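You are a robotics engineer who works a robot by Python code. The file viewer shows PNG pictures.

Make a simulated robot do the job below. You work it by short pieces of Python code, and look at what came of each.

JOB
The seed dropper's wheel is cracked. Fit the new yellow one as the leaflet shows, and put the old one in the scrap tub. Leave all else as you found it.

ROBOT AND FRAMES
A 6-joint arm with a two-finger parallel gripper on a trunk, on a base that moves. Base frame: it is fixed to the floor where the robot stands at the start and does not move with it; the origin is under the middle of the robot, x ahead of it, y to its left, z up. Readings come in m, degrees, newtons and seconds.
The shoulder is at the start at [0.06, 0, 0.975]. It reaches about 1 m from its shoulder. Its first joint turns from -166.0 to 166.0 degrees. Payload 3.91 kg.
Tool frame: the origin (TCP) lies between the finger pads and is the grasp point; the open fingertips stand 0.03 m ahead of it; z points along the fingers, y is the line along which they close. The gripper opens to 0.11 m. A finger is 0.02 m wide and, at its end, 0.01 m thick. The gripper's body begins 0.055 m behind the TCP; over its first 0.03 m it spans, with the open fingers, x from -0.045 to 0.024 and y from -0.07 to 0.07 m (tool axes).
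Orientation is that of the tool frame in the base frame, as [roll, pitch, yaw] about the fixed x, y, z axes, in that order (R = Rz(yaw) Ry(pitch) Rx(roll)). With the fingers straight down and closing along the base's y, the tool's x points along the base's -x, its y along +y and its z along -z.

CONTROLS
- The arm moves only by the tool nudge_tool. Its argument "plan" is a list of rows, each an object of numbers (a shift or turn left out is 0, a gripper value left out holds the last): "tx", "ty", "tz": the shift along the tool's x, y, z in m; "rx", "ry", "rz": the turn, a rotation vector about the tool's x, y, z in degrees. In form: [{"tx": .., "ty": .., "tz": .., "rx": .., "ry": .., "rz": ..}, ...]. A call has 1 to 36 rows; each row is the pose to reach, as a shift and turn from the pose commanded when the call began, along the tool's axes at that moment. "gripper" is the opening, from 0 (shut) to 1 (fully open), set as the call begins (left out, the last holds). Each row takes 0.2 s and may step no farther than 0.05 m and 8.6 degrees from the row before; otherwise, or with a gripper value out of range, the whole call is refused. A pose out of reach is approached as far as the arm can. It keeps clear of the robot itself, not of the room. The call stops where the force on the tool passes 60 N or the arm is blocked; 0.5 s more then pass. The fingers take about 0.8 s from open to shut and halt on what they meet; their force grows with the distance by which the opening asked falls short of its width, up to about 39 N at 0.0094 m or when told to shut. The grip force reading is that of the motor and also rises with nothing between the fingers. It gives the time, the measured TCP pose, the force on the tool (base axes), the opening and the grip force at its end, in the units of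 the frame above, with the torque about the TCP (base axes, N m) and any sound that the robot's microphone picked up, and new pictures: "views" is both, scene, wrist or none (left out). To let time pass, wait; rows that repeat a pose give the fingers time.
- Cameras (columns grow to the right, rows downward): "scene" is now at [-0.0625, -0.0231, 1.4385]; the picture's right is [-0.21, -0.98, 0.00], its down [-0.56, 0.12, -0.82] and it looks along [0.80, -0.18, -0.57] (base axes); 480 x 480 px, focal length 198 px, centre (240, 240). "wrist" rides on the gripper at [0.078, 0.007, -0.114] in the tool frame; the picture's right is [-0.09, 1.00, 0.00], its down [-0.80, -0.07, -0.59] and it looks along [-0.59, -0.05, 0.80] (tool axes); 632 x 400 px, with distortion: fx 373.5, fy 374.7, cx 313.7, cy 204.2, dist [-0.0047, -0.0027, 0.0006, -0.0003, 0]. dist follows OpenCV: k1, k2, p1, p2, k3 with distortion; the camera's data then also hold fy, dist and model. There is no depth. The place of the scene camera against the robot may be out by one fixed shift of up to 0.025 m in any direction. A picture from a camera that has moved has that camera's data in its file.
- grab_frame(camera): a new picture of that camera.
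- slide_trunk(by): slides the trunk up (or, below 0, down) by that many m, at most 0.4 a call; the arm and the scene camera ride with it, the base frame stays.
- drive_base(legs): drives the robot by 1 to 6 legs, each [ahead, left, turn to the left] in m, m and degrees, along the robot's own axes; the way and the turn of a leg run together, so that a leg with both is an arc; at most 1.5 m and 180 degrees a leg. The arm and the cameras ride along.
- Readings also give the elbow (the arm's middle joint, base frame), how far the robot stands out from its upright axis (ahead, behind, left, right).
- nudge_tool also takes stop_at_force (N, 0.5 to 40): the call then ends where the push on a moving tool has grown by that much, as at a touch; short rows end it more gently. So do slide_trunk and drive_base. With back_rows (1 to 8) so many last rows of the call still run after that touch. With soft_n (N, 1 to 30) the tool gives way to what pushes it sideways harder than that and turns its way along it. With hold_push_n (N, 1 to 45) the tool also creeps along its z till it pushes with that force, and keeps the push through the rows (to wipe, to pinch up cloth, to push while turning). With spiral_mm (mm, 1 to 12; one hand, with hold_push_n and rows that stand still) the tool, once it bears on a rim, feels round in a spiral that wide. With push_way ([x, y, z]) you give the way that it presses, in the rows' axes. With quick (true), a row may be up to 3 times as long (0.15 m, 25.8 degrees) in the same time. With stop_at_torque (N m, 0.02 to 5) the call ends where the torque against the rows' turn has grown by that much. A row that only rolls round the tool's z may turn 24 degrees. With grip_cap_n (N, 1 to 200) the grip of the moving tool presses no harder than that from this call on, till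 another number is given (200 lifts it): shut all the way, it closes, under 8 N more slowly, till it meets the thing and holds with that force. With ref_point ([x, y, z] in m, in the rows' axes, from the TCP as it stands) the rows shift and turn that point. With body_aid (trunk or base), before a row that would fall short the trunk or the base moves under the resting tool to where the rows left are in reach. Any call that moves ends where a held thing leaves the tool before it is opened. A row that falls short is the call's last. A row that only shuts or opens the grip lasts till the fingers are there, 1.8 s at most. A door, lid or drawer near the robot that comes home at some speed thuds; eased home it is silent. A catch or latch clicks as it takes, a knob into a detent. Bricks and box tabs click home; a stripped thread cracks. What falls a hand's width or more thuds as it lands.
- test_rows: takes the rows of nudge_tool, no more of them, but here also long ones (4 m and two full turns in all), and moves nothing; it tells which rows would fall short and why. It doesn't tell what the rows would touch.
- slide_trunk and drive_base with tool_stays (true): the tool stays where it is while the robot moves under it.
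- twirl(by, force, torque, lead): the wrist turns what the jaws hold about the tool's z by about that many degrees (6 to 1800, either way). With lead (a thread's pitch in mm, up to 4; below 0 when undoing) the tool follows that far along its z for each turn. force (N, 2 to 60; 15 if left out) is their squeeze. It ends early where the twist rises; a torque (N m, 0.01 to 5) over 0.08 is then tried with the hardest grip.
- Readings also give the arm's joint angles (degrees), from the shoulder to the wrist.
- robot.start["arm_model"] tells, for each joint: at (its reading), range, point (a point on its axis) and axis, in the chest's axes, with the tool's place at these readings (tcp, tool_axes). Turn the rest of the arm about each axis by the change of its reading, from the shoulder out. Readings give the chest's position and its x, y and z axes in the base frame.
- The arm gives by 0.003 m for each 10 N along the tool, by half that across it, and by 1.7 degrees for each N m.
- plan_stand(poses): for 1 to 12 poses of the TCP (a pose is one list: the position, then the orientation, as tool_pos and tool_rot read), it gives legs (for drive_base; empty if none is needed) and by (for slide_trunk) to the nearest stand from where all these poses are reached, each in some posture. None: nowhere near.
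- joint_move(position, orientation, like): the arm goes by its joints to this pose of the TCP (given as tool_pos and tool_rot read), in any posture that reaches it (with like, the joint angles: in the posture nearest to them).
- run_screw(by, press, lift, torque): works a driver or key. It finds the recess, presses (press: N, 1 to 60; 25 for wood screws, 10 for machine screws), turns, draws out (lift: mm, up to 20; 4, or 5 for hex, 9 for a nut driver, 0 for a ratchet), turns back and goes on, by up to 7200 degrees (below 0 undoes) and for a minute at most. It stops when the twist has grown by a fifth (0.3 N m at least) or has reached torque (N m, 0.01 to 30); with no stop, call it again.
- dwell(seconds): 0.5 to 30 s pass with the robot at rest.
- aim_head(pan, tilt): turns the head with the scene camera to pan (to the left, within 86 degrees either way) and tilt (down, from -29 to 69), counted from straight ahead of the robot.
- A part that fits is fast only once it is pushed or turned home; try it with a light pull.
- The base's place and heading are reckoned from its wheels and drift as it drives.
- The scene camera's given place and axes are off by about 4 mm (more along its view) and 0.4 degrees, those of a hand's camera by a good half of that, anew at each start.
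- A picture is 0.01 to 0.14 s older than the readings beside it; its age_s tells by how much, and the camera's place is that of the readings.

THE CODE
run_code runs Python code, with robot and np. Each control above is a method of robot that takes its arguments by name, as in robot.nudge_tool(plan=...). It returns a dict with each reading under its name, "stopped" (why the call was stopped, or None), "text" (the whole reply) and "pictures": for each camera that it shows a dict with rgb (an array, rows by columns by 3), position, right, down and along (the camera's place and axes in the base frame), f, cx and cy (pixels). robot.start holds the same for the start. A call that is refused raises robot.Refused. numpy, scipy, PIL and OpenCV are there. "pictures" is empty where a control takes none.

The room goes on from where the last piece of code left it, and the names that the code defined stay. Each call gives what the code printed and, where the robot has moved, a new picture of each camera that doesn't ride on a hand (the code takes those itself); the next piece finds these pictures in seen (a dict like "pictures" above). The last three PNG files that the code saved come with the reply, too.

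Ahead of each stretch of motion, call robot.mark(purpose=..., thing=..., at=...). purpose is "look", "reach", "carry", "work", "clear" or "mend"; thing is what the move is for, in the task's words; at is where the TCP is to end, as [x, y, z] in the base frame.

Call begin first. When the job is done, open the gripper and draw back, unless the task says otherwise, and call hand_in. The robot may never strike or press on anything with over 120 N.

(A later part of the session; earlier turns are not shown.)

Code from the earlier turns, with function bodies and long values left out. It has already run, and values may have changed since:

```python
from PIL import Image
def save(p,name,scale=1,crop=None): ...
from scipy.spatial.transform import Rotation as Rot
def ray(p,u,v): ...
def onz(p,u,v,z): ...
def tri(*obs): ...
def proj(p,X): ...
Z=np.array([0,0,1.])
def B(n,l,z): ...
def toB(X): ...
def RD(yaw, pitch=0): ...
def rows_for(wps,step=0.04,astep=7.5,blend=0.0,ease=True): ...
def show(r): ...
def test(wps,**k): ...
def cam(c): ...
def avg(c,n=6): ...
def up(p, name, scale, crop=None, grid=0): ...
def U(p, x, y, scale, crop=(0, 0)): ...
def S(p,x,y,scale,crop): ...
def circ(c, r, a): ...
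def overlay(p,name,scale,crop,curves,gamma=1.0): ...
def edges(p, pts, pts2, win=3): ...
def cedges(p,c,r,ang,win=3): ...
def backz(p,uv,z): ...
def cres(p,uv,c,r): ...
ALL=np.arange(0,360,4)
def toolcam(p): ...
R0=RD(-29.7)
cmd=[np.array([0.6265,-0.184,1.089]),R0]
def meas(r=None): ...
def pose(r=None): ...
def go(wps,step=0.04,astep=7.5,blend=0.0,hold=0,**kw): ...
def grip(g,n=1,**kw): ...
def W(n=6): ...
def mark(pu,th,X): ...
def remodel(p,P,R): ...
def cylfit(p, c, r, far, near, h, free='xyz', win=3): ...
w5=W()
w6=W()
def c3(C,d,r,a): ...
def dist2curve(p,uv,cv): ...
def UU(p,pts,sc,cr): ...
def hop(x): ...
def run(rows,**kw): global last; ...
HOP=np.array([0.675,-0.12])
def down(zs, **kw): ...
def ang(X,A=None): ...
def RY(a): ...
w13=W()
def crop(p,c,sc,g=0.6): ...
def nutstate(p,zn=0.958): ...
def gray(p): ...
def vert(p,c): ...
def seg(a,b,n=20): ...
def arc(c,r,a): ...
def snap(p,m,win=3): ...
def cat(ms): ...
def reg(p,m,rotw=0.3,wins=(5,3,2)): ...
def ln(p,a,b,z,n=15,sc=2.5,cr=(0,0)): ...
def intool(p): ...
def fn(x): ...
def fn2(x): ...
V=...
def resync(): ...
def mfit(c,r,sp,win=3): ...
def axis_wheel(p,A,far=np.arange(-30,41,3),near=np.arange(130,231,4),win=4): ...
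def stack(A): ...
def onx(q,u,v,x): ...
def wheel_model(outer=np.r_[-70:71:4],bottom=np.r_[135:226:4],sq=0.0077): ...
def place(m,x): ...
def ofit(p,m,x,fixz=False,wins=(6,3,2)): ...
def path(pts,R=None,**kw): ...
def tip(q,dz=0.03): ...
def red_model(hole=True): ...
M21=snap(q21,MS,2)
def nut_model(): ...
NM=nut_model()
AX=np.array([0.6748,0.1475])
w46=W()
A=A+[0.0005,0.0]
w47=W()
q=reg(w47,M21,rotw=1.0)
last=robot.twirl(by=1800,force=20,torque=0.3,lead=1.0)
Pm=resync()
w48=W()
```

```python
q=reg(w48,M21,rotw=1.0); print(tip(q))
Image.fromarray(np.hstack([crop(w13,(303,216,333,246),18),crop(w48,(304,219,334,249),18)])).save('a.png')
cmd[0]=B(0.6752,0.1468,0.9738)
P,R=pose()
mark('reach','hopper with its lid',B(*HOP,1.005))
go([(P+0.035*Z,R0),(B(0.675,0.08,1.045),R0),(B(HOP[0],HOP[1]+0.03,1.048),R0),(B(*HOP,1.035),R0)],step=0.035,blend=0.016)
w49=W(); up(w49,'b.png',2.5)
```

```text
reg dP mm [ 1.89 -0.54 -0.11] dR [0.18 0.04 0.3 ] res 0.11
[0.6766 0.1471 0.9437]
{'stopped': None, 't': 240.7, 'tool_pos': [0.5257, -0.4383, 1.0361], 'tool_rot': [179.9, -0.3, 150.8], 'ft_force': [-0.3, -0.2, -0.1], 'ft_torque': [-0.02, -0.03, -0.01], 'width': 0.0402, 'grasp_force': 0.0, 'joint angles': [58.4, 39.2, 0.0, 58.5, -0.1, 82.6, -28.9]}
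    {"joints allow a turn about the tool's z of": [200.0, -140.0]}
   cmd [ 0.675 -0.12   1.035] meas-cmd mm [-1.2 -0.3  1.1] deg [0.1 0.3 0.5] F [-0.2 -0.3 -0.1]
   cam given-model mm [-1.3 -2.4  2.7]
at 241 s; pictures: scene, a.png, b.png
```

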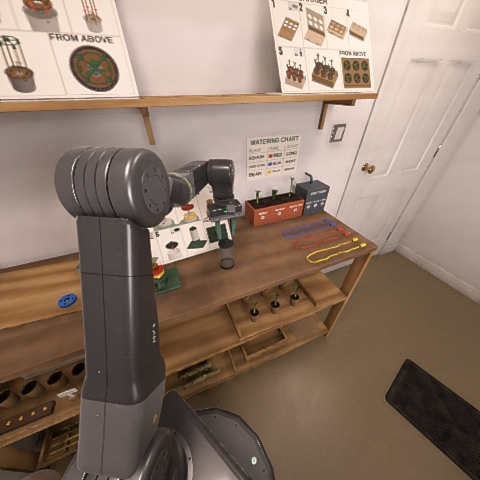

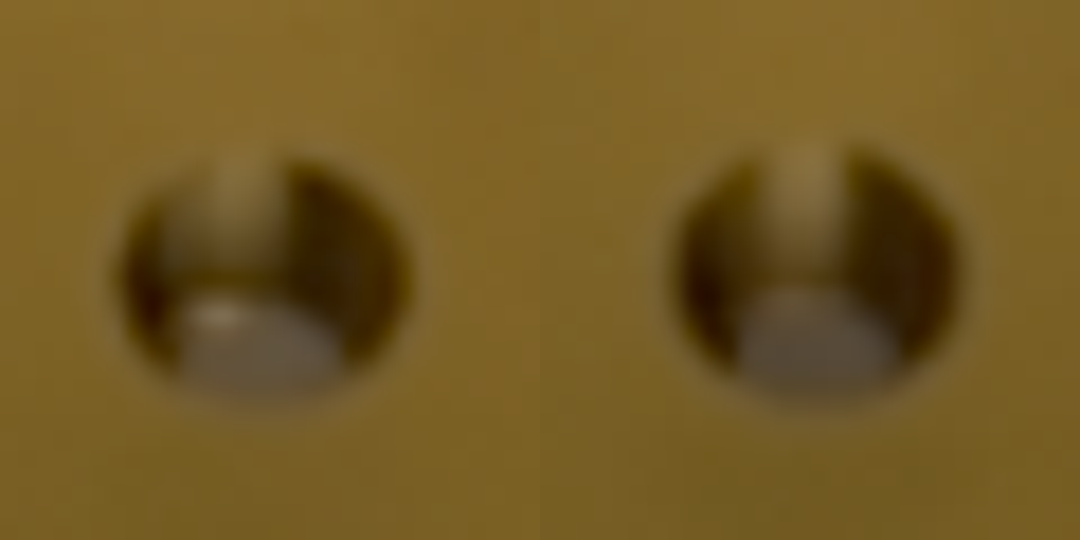

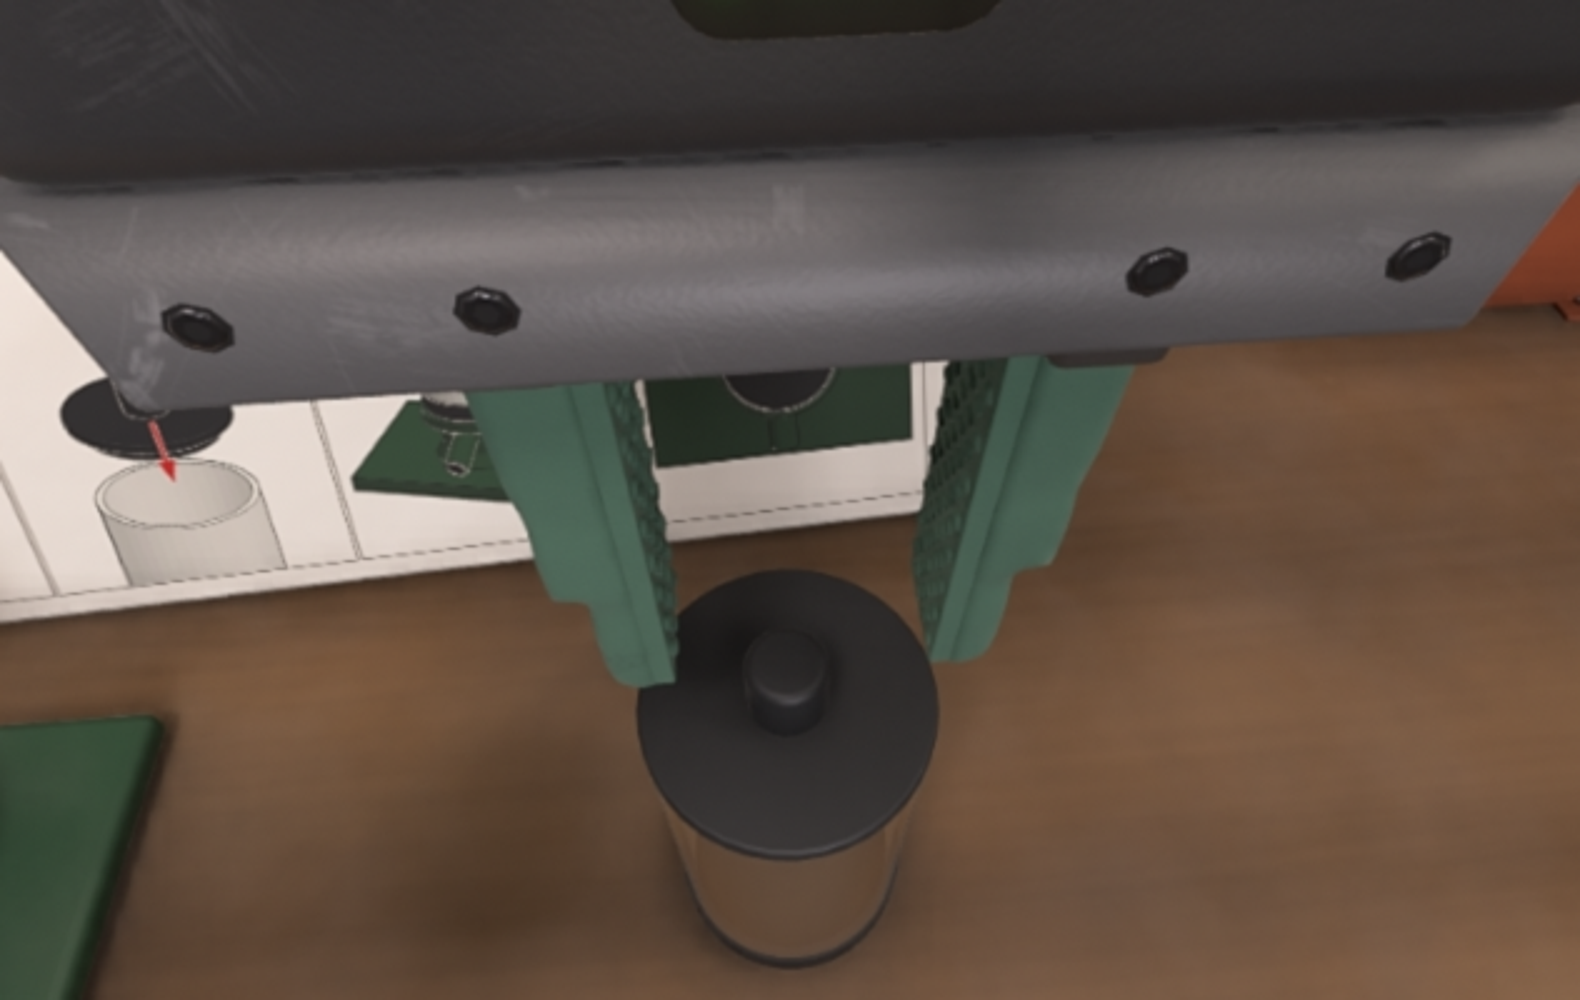

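```python
cmd[1]=Rot.from_rotvec(B(0.08,0.33,0.4),degrees=True)*R0
w49=remodel(w49,*pose())
RL=0.0298
c,r,e=cylfit(w49,[*toB(onz(*U(w49,787,700,2.5),0.973))],RL,np.arange(-40,41,4),np.arange(115,246,4),0.0025,'xyz',5); print(c,e)
print(cylfit(w49,[c[0],c[1],0.860],0.0314,[],np.arange(130,231,4),0,'xy',4))
c4,_,e=cylfit(V['w4'],[0.6745,0.1478,1.024],RL,np.arange(-45,46,5),np.arange(115,246,5),0.0025); print('initial lid',c4,e,toB(V['w4']['tool'][0]))
HOP2=c[:2]; zt=c[2]
T=B(*HOP2,zt+0.0315)
go([(T+0.015*Z,R0),(T,R0)],step=0.012)
w50=W(); c,r,e=cylfit(w50,c,RL,np.arange(-40,41,4),np.arange(115,246,4),0.0025,'xyz',4); print(c,e)
cb=cylfit(w50,[c[0],c[1],0.860],0.0314,[],np.arange(130,231,4),0,'xy',4); print(cb)
overlay(w50,'a.png',5,(170,150,470,400),[circ(c,RL,ALL),circ(c+[0,0,.0145],0.008,ALL),circ(cb[0],.0314,ALL)],0.7)
```

```text
[ 0.6742 -0.1178  0.9747] 0.045
(array([ 0.6758, -0.1181,  0.86  ]), 0.0314, 0.032)
initial lid [0.6731 0.1473 1.0249] 0.06 [0.6751 0.1453 1.054 ]
{'stopped': None, 't': 241.8, 'tool_pos': [0.5266, -0.4378, 1.0056], 'tool_rot': [-180.0, 0.1, 150.1], 'ft_force': [0.0, -0.3, 0.1], 'ft_torque': [-0.01, -0.03, 0.0], 'width': 0.0402, 'grasp_force': 0.0, 'joint angles': [58.3, 40.1, 0.0, 61.8, -0.1, 77.9, -28.3]}
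    {"joints allow a turn about the tool's z of": [200.0, -140.0]}
   cmd [ 0.6742 -0.1178  1.0062] meas-cmd mm [ 0.1 -1.5 -0.6] deg [-0.  -0.1 -0.2] F [ 0.1 -0.3  0.1]
   cam given-model mm [-1.8 -0.7  2. ]
[ 0.6744 -0.1166  0.9744] 0.07
(array([ 0.6759, -0.1166,  0.86  ]), 0.0314, 0.052)
at 242 s; pictures: scene, a.png
```

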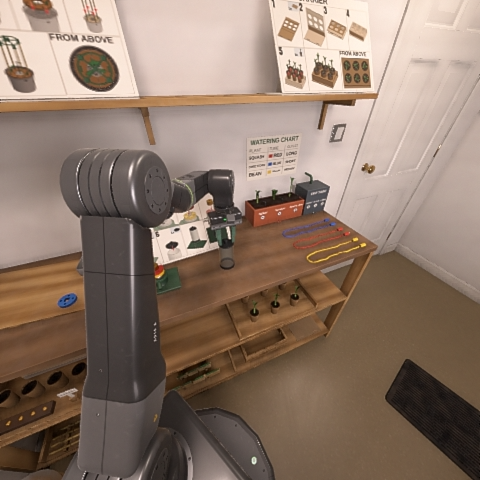

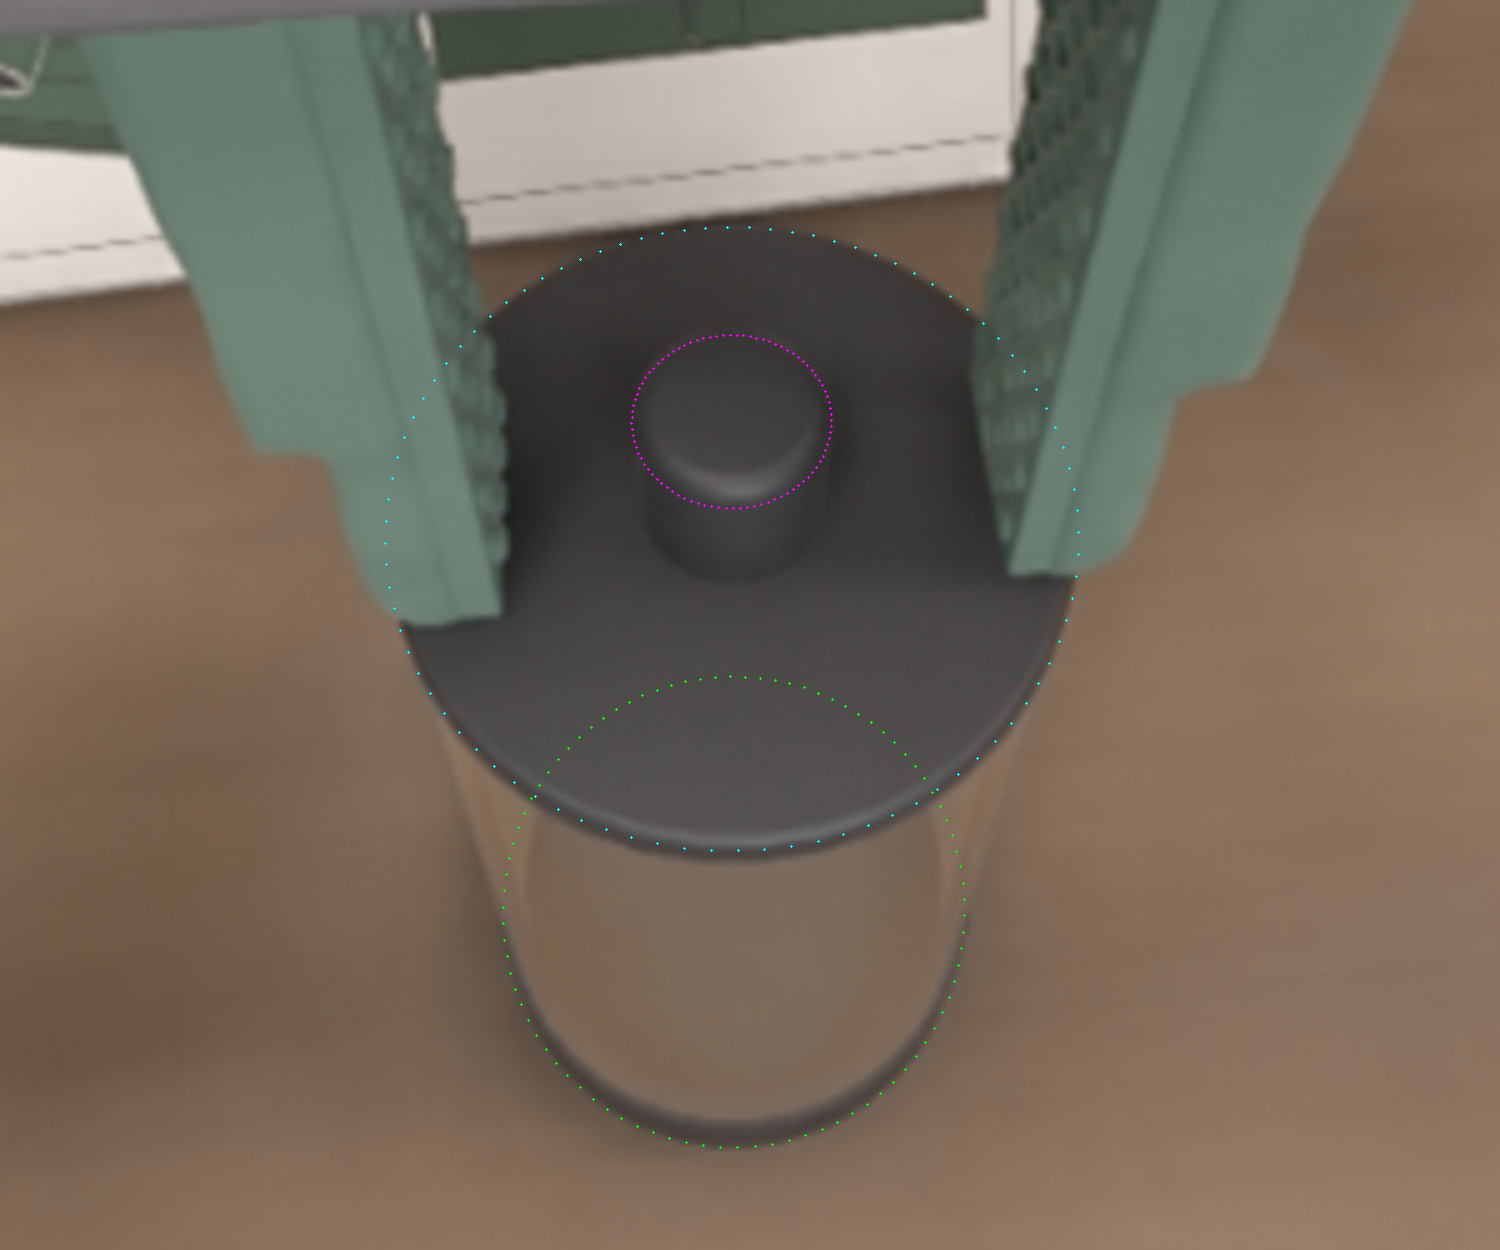

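```python
HOP2=np.array([0.6749,-0.1167])
go([(B(*HOP2,1.0037),R0)],hold=4,gripper=0.0,grip_cap_n=200)
w51=W()
mark('carry','hopper with its lid',B(0.6748,0.1472,1.055))
go([(B(*HOP2,1.04),R0),(B(HOP2[0],-0.08,1.085),R0)],step=0.025,blend=0.016)
w52=W(); Image.fromarray(np.hstack([crop(p,(220,170,420,400),3.8,0.8) for p in (w51,w52)])).save('a.png')
s4=avg('scene'); save(s4,'s.png',6,(100,150,280,320))
```

```text
{'stopped': None, 't': 242.9, 'tool_pos': [0.5289, -0.4364, 1.0046], 'tool_rot': [179.9, 0.0, 150.1], 'ft_force': [0.1, 1.1, 1.7], 'ft_torque': [0.0, -0.02, 0.0], 'width': 0.0142, 'grasp_force': 38.2, 'joint angles': [58.2, 40.3, 0.0, 61.8, 0.0, 77.8, -28.2]}
    {'mean force': [-0.1, 0.8, 0.83], "joints allow a turn about the tool's z of": [200.0, -140.0]}
   cmd [ 0.6749 -0.1167  1.0037] meas-cmd mm [ 0.7 -0.3  0.9] deg [ 0.1 -0.  -0.2] F [-0.5  1.   1.7]
   cam given-model mm [-0.3 -1.8  2.3]
{'stopped': None, 't': 244.3, 'tool_pos': [0.5464, -0.4033, 1.0834], 'tool_rot': [-180.0, 0.0, 150.1], 'ft_force': [1.0, 0.0, -0.6], 'ft_torque': [-0.02, 0.01, 0.02], 'width': 0.0142, 'grasp_force': 39.3, 'joint angles': [54.8, 34.7, 0.0, 58.1, -0.1, 87.1, -24.8]}
    {"joints allow a turn about the tool's z of": [190.0, -140.0]}
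   cmd [ 0.6749 -0.08    1.085 ] meas-cmd mm [-0.5  0.4 -1.6] deg [-0.   0.  -0.2] F [ 0.9  0.5 -0.6]
   cam given-model mm [-0.3 -1.  -1.1]
at 244 s; pictures: scene, a.png, s.png
```

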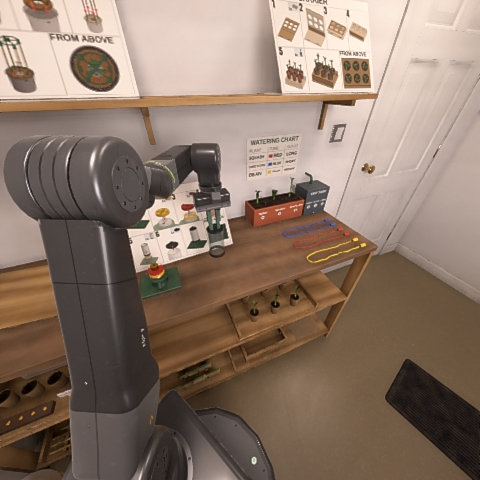

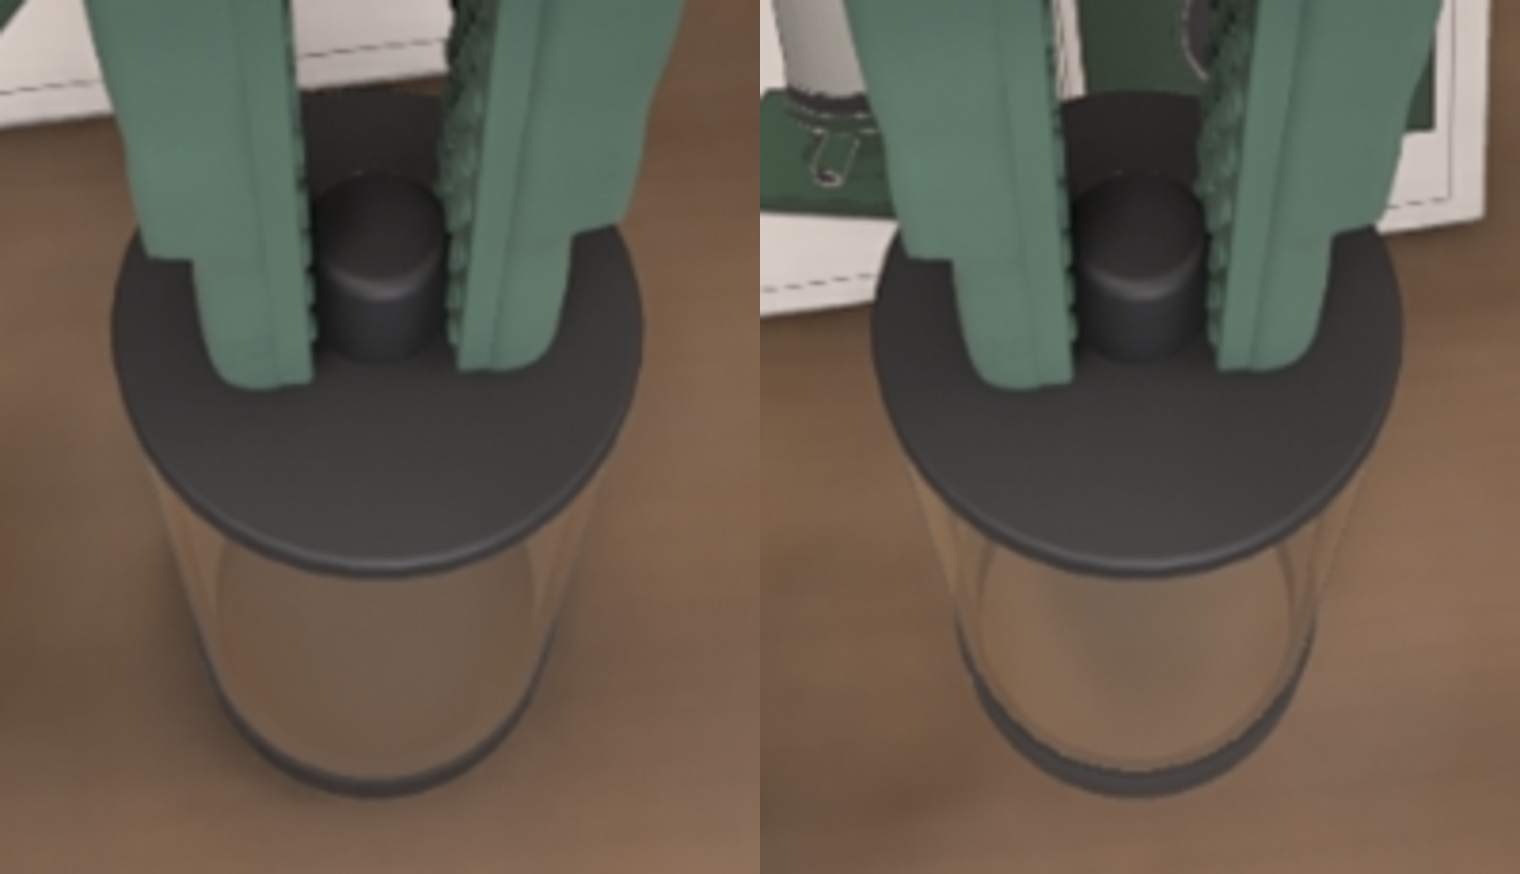

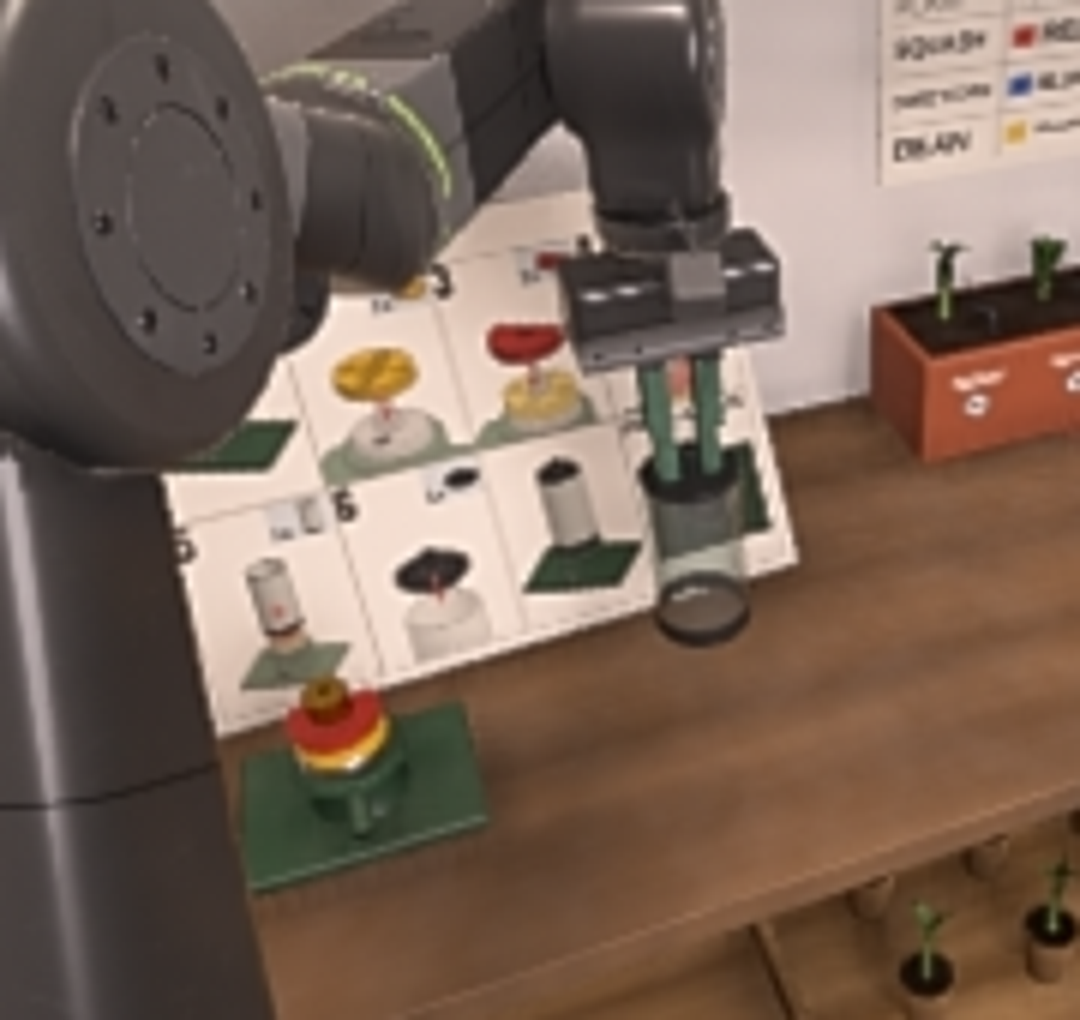

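```python
AX=np.array([0.6742,0.1473])
go([(B(AX[0],0.02,1.128),R0),(B(*AX,1.128),R0),(B(*AX,1.091),R0)],step=0.028,blend=0.014)
w53=W(); up(w53,'a.png',2.5)
w5m=remodel(w5,*w5['tool']); w6m=remodel(w6,*w6['tool'])
up(w5m,'b.png',2.5)
Image.fromarray(np.hstack([crop(p,(255,290,385,400),6,0.7) for p in (w5,w53)])).save('c.png')
```

```text
{'stopped': None, 't': 246.9, 'tool_pos': [0.6608, -0.205, 1.0894], 'tool_rot': [179.9, 0.0, 150.1], 'ft_force': [0.3, 0.0, -0.9], 'ft_torque': [0.02, -0.01, -0.02], 'width': 0.0142, 'grasp_force': 39.1, 'joint angles': [30.2, 24.1, 0.0, 72.7, -0.1, 83.1, -0.3]}
    {"joints allow a turn about the tool's z of": [170.0, -170.0]}
   cmd [0.6742 0.1473 1.091 ] meas-cmd mm [ 1.4  2.  -1.6] deg [ 0.1 -0.  -0.2] F [ 0.3  0.1 -0.9]
   cam given-model mm [ 0.2  0.1 -0.4]
at 247 s; pictures: scene, a.png, b.png, c.png
```

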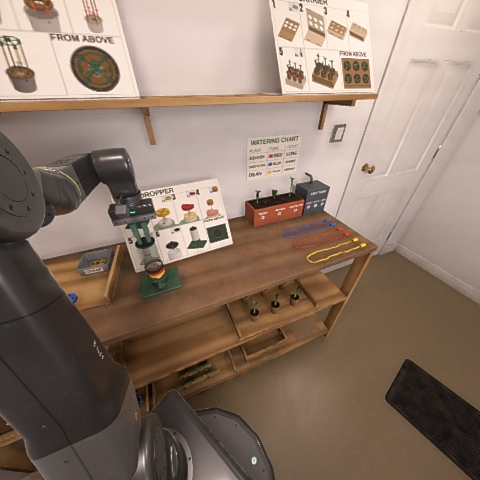

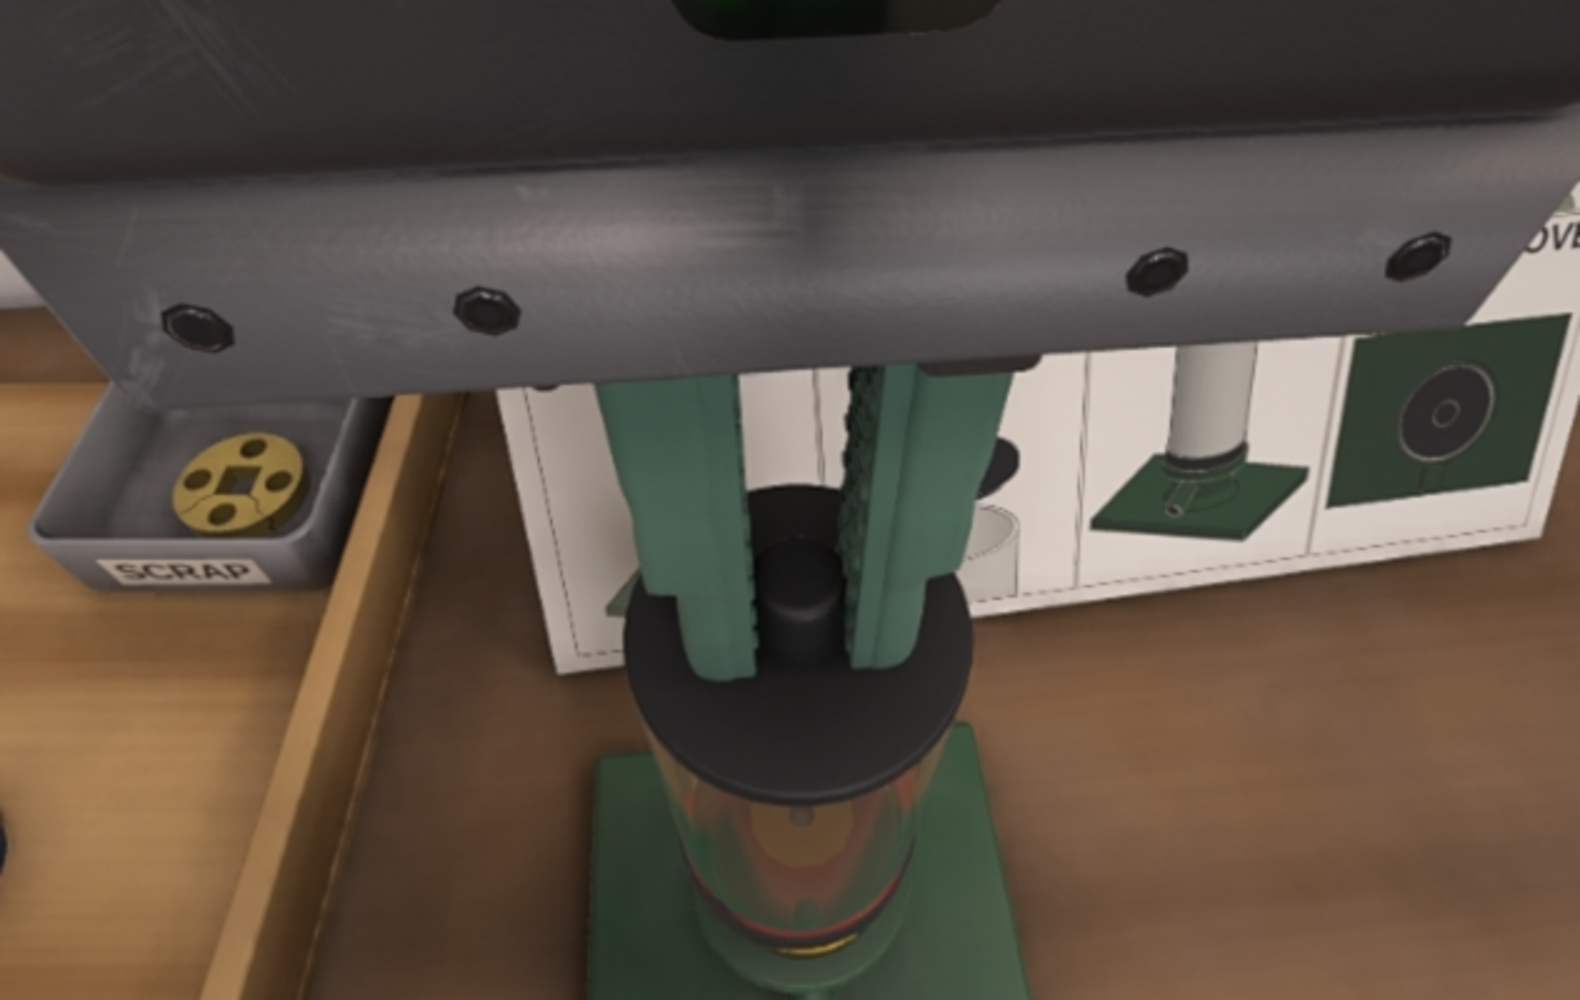

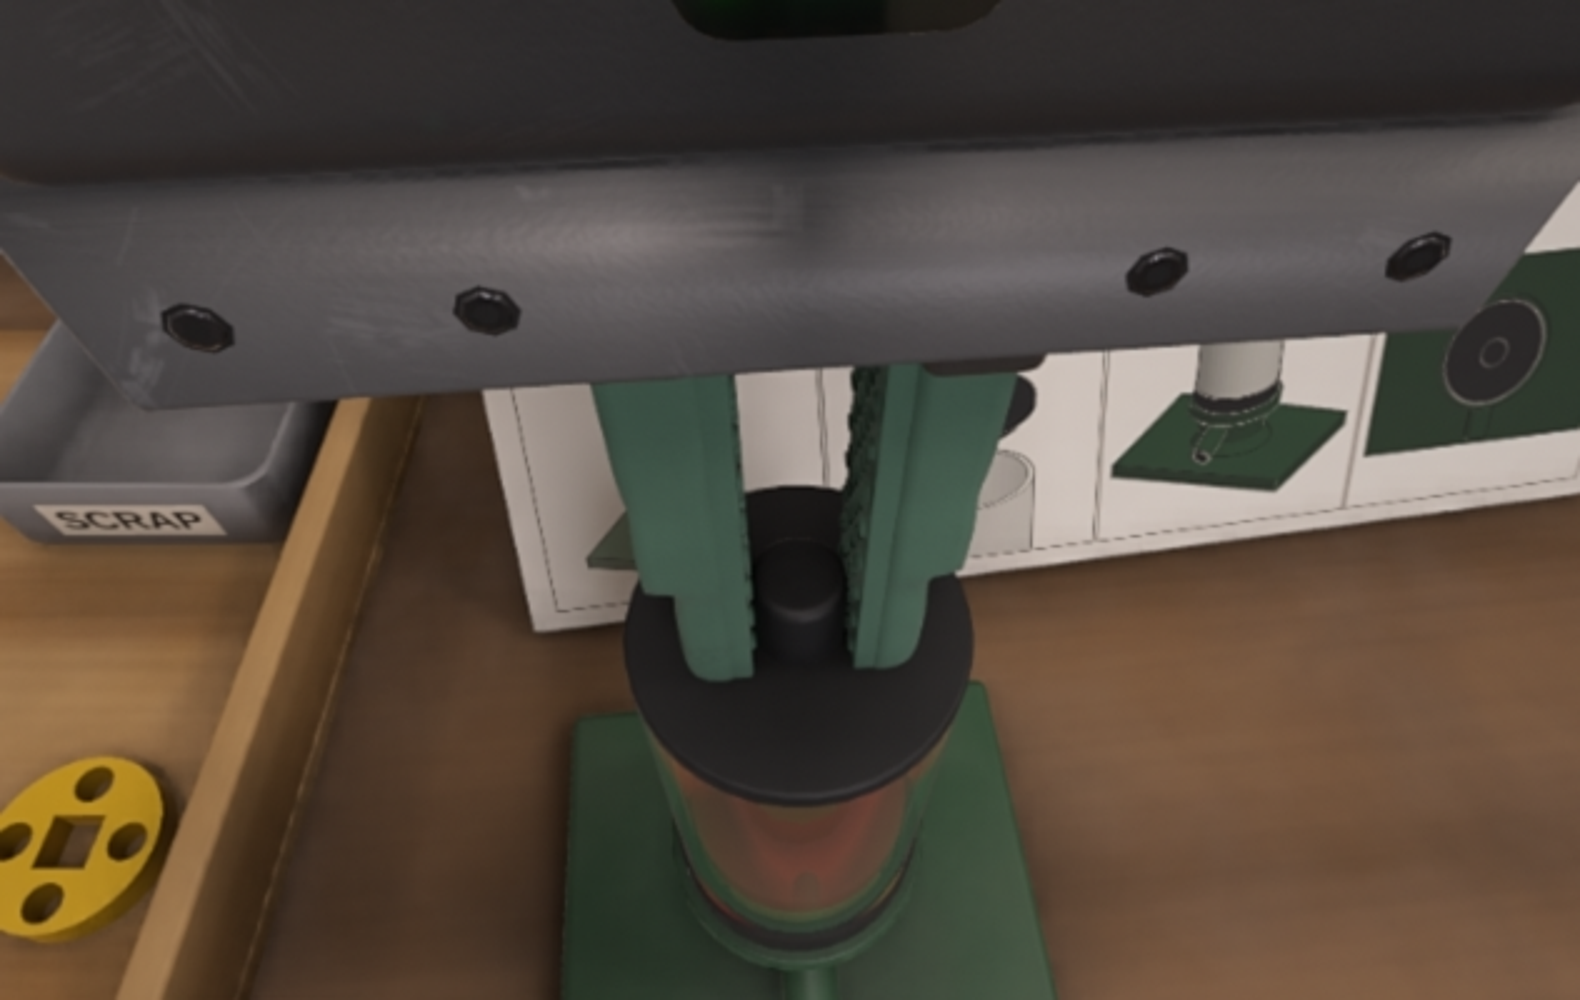

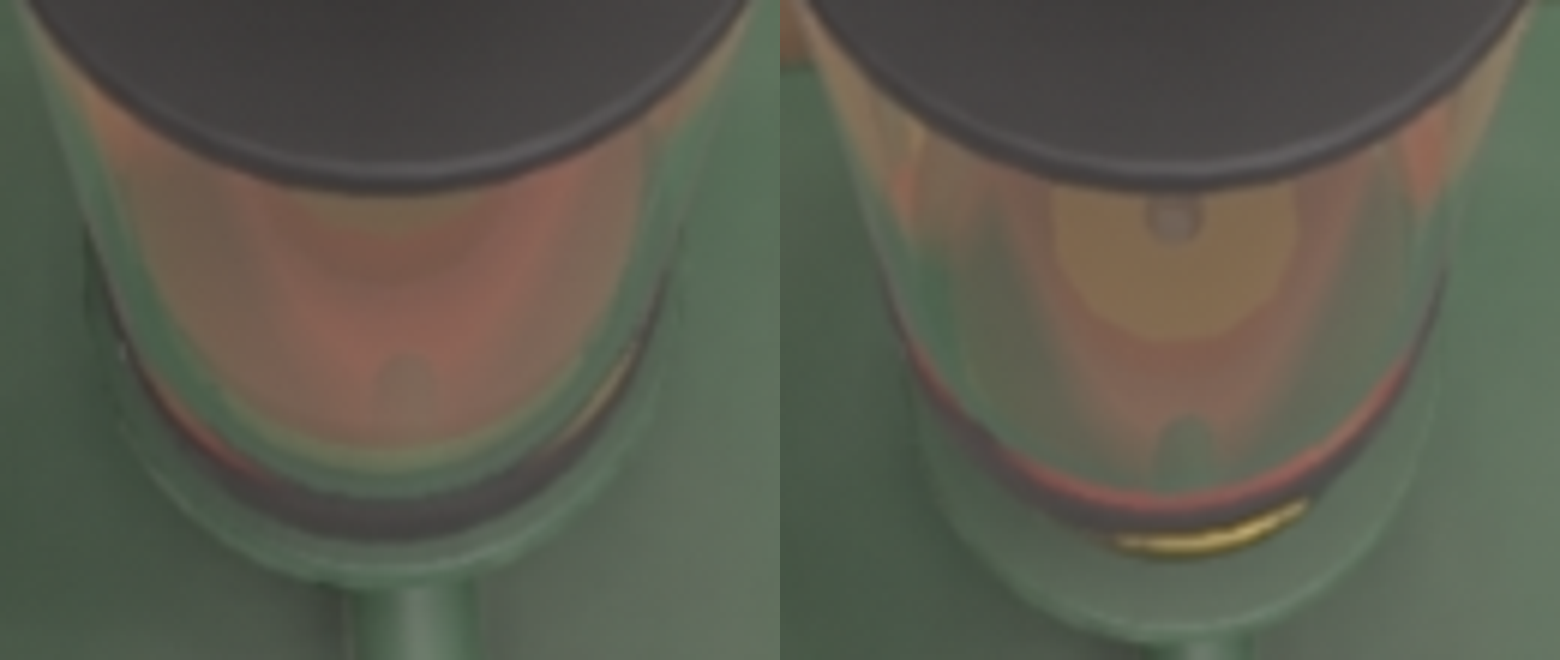

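```python
A5=np.array([0.6745,0.1478])
M5=snap(w5m,cat([ln(w5m,(572,745),(563,940),.868,15),ln(w5m,(992,710),(1040,935),.868,15),ln(w5m,(588,716),(630,713),.869,6),ln(w5m,(545,631),(615,626),.864,8),ln(w5m,(1010,571),(1500,502),.864,15),ln(w5m,(522,570),(532,620),.871,5),
 arc([*A5,.905],.0335,np.r_[140:170:3,194:220:3])]))
def ring(q,show=False):
    P,R=q['tool']; p=remodel(q,B(0,0,0),R0)
    c,r,e=cylfit(p,[0.0005,0,-0.1435],0.0314,[],np.arange(135,226,3),0,'xy',1.5)
    if show: print('   ring in hand',c,e)
    return c
def ringw(q,c): P,R=q['tool']; return toB(P+(R*R0.inv()).apply(B(*c)))
c5=ring(w5m,True); c52=ring(w52,True); ring(w51,True); ring(w6m,True)
goal=ringw(w5m,c5); print('goal',goal)
q=reg(w6m,M5,rotw=1.0); print(ringw(q,c5))
q=reg(w53,M5,rotw=1.0); print(ringw(q,c52),(goal-ringw(q,c52))*1e3)
overlay(q,'a.png',4,(200,200,632,400),[M5[0],circ(ringw(q,c52),.0314,ALL)],0.7); overlay(w5m,'b.png',4,(200,200,632,400),[M5[0],circ(goal,.0314,ALL)],0.7)
print('nut hole',toB(onz(*U(q,1174-780,217,6,(255,290)),0.957)))
```

```text
ring in hand [ 0.0005 -0.     -0.1435] 0.056
   ring in hand [ 0.0008  0.     -0.1435] 0.063
   ring in hand [ 0.0007  0.0002 -0.1435] 0.058
   ring in hand [ 0.0006  0.0003 -0.1435] 0.055
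goal [0.6752 0.1478 0.9115]
   reg dP mm [-0.42  0.41  0.74] dR [ 0.11  0.39 -0.01] res 0.1
[0.6738 0.1485 0.9302]
   reg dP mm [ 1.68  1.39 -0.43] dR [ 0.04  0.34 -0.04] res 0.11
[0.6759 0.1488 0.9471] [ -0.6431  -0.9959 -35.5664]
nut hole [0.6746 0.1476 0.957 ]
at 247 s; pictures: a.png, b.png
```

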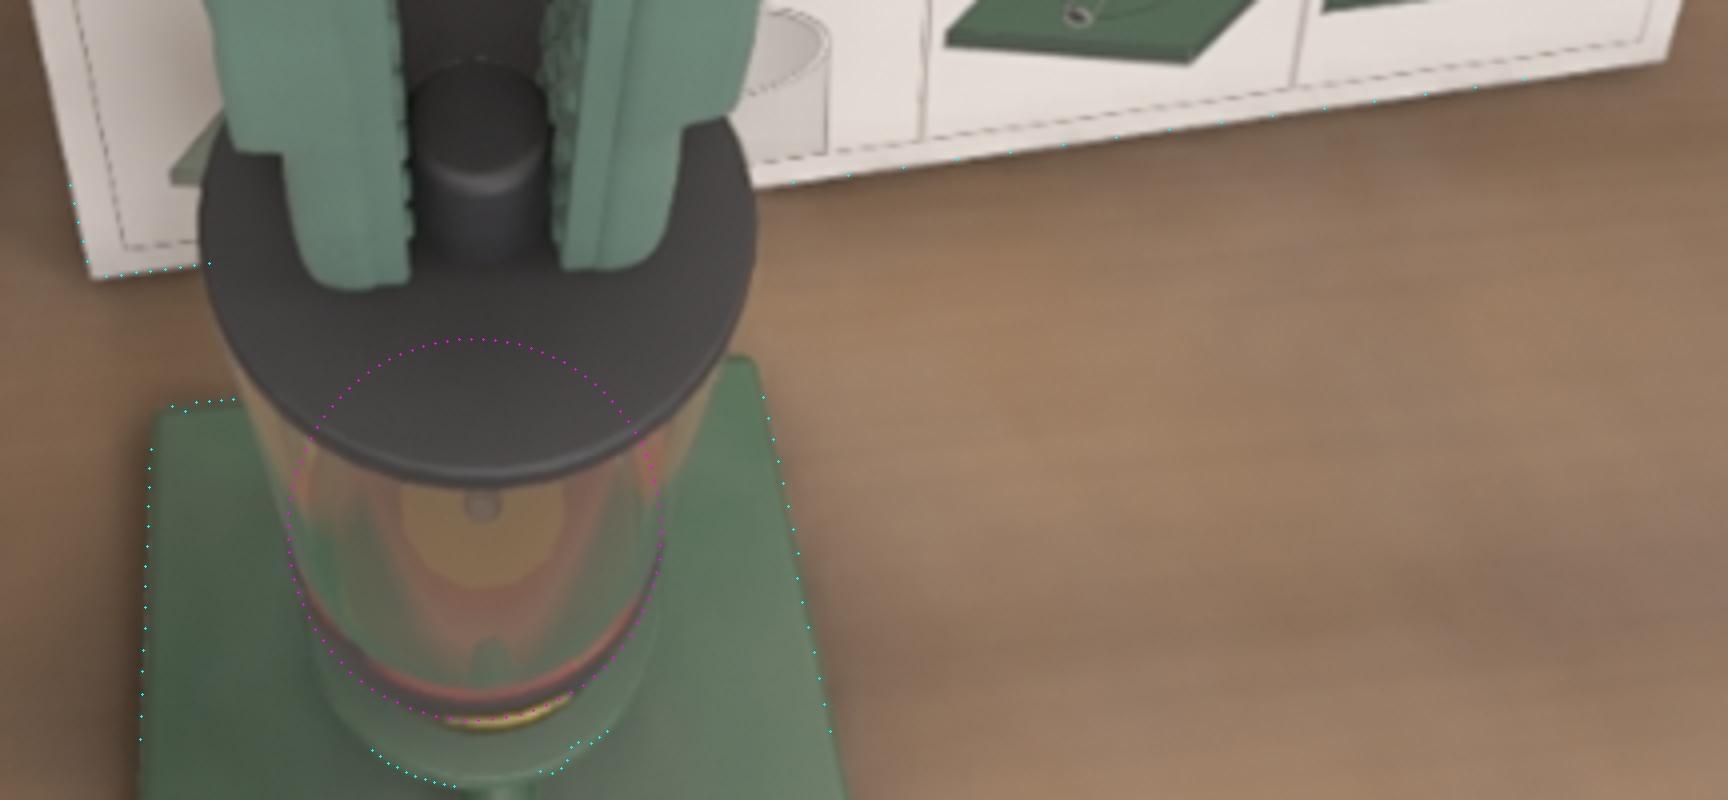

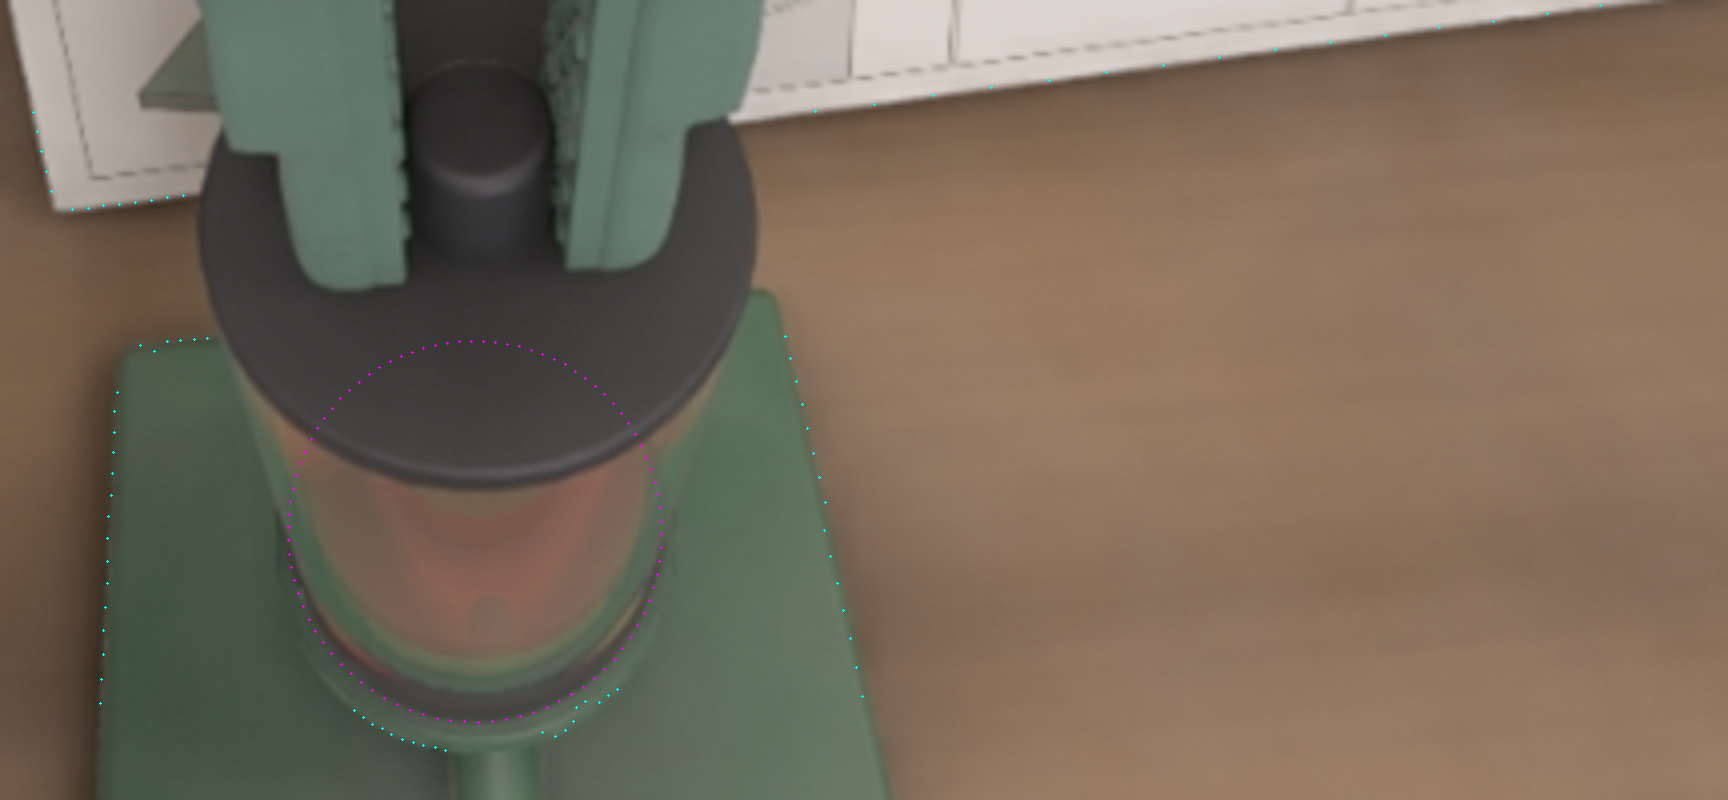

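```python
A=AX+[-0.0006,-0.0011]
mark('work','hopper with its lid',B(*A,1.055))
path([[*A,z] for z in (1.089,1.0865,1.084,1.0815,1.079,1.076,1.073,1.070,1.067,1.064,1.062,1.060,1.058,1.056,1.054,1.052)],stop_at_force=4)
w54=W(); q=reg(w54,M5,rotw=1.0); c=ring(w54,True); print(ringw(q,c52),(goal-ringw(q,c52))*1e3)
Image.fromarray(np.hstack([crop(p,(235,180,405,400),4.5,0.7) for p in (w5,w54)])).save('c.png')
```

```text
{'stopped': "stopped in row 16: the force on the tool changed by as much as was asked; the commanded pose now lies on the row's line, as far along as the tool got", 't': 250.8, 'tool_pos': [0.6595, -0.2055, 1.0542], 'tool_rot': [179.9, 0.0, 150.1], 'ft_force': [0.6, -0.4, -0.6], 'ft_torque': [-0.02, 0.01, -0.01], 'width': 0.0142, 'grasp_force': 38.2, 'joint angles': [30.4, 25.5, 0.0, 76.6, 0.0, 77.9, -0.4]}
    {"joints allow a turn about the tool's z of": [170.0, -170.0], 'heard': 'snap', 'stopped in row 16': "the force on the tool changed by as much as was asked; the commanded pose now lies on the row's line, as far along as the tool got"}
   cmd [0.6736 0.1462 1.052 ] meas-cmd mm [1.1 2.1 2.2] deg [ 0.1 -0.  -0.2] F [ 0.7 -0.1 -0.6]
   cmd reset [0.6744 0.1479 1.0543]
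   cam given-model mm [-1.2 -1.2  1.4]
   reg dP mm [ 0.92 -0.35  0.62] dR [ 0.05  0.34 -0.04] res 0.09
   ring in hand [ 0.0008  0.0001 -0.1435] 0.047
[0.6753 0.1477 0.9114] [-0.043   0.1426  0.0834]
at 251 s; pictures: scene, c.png
```

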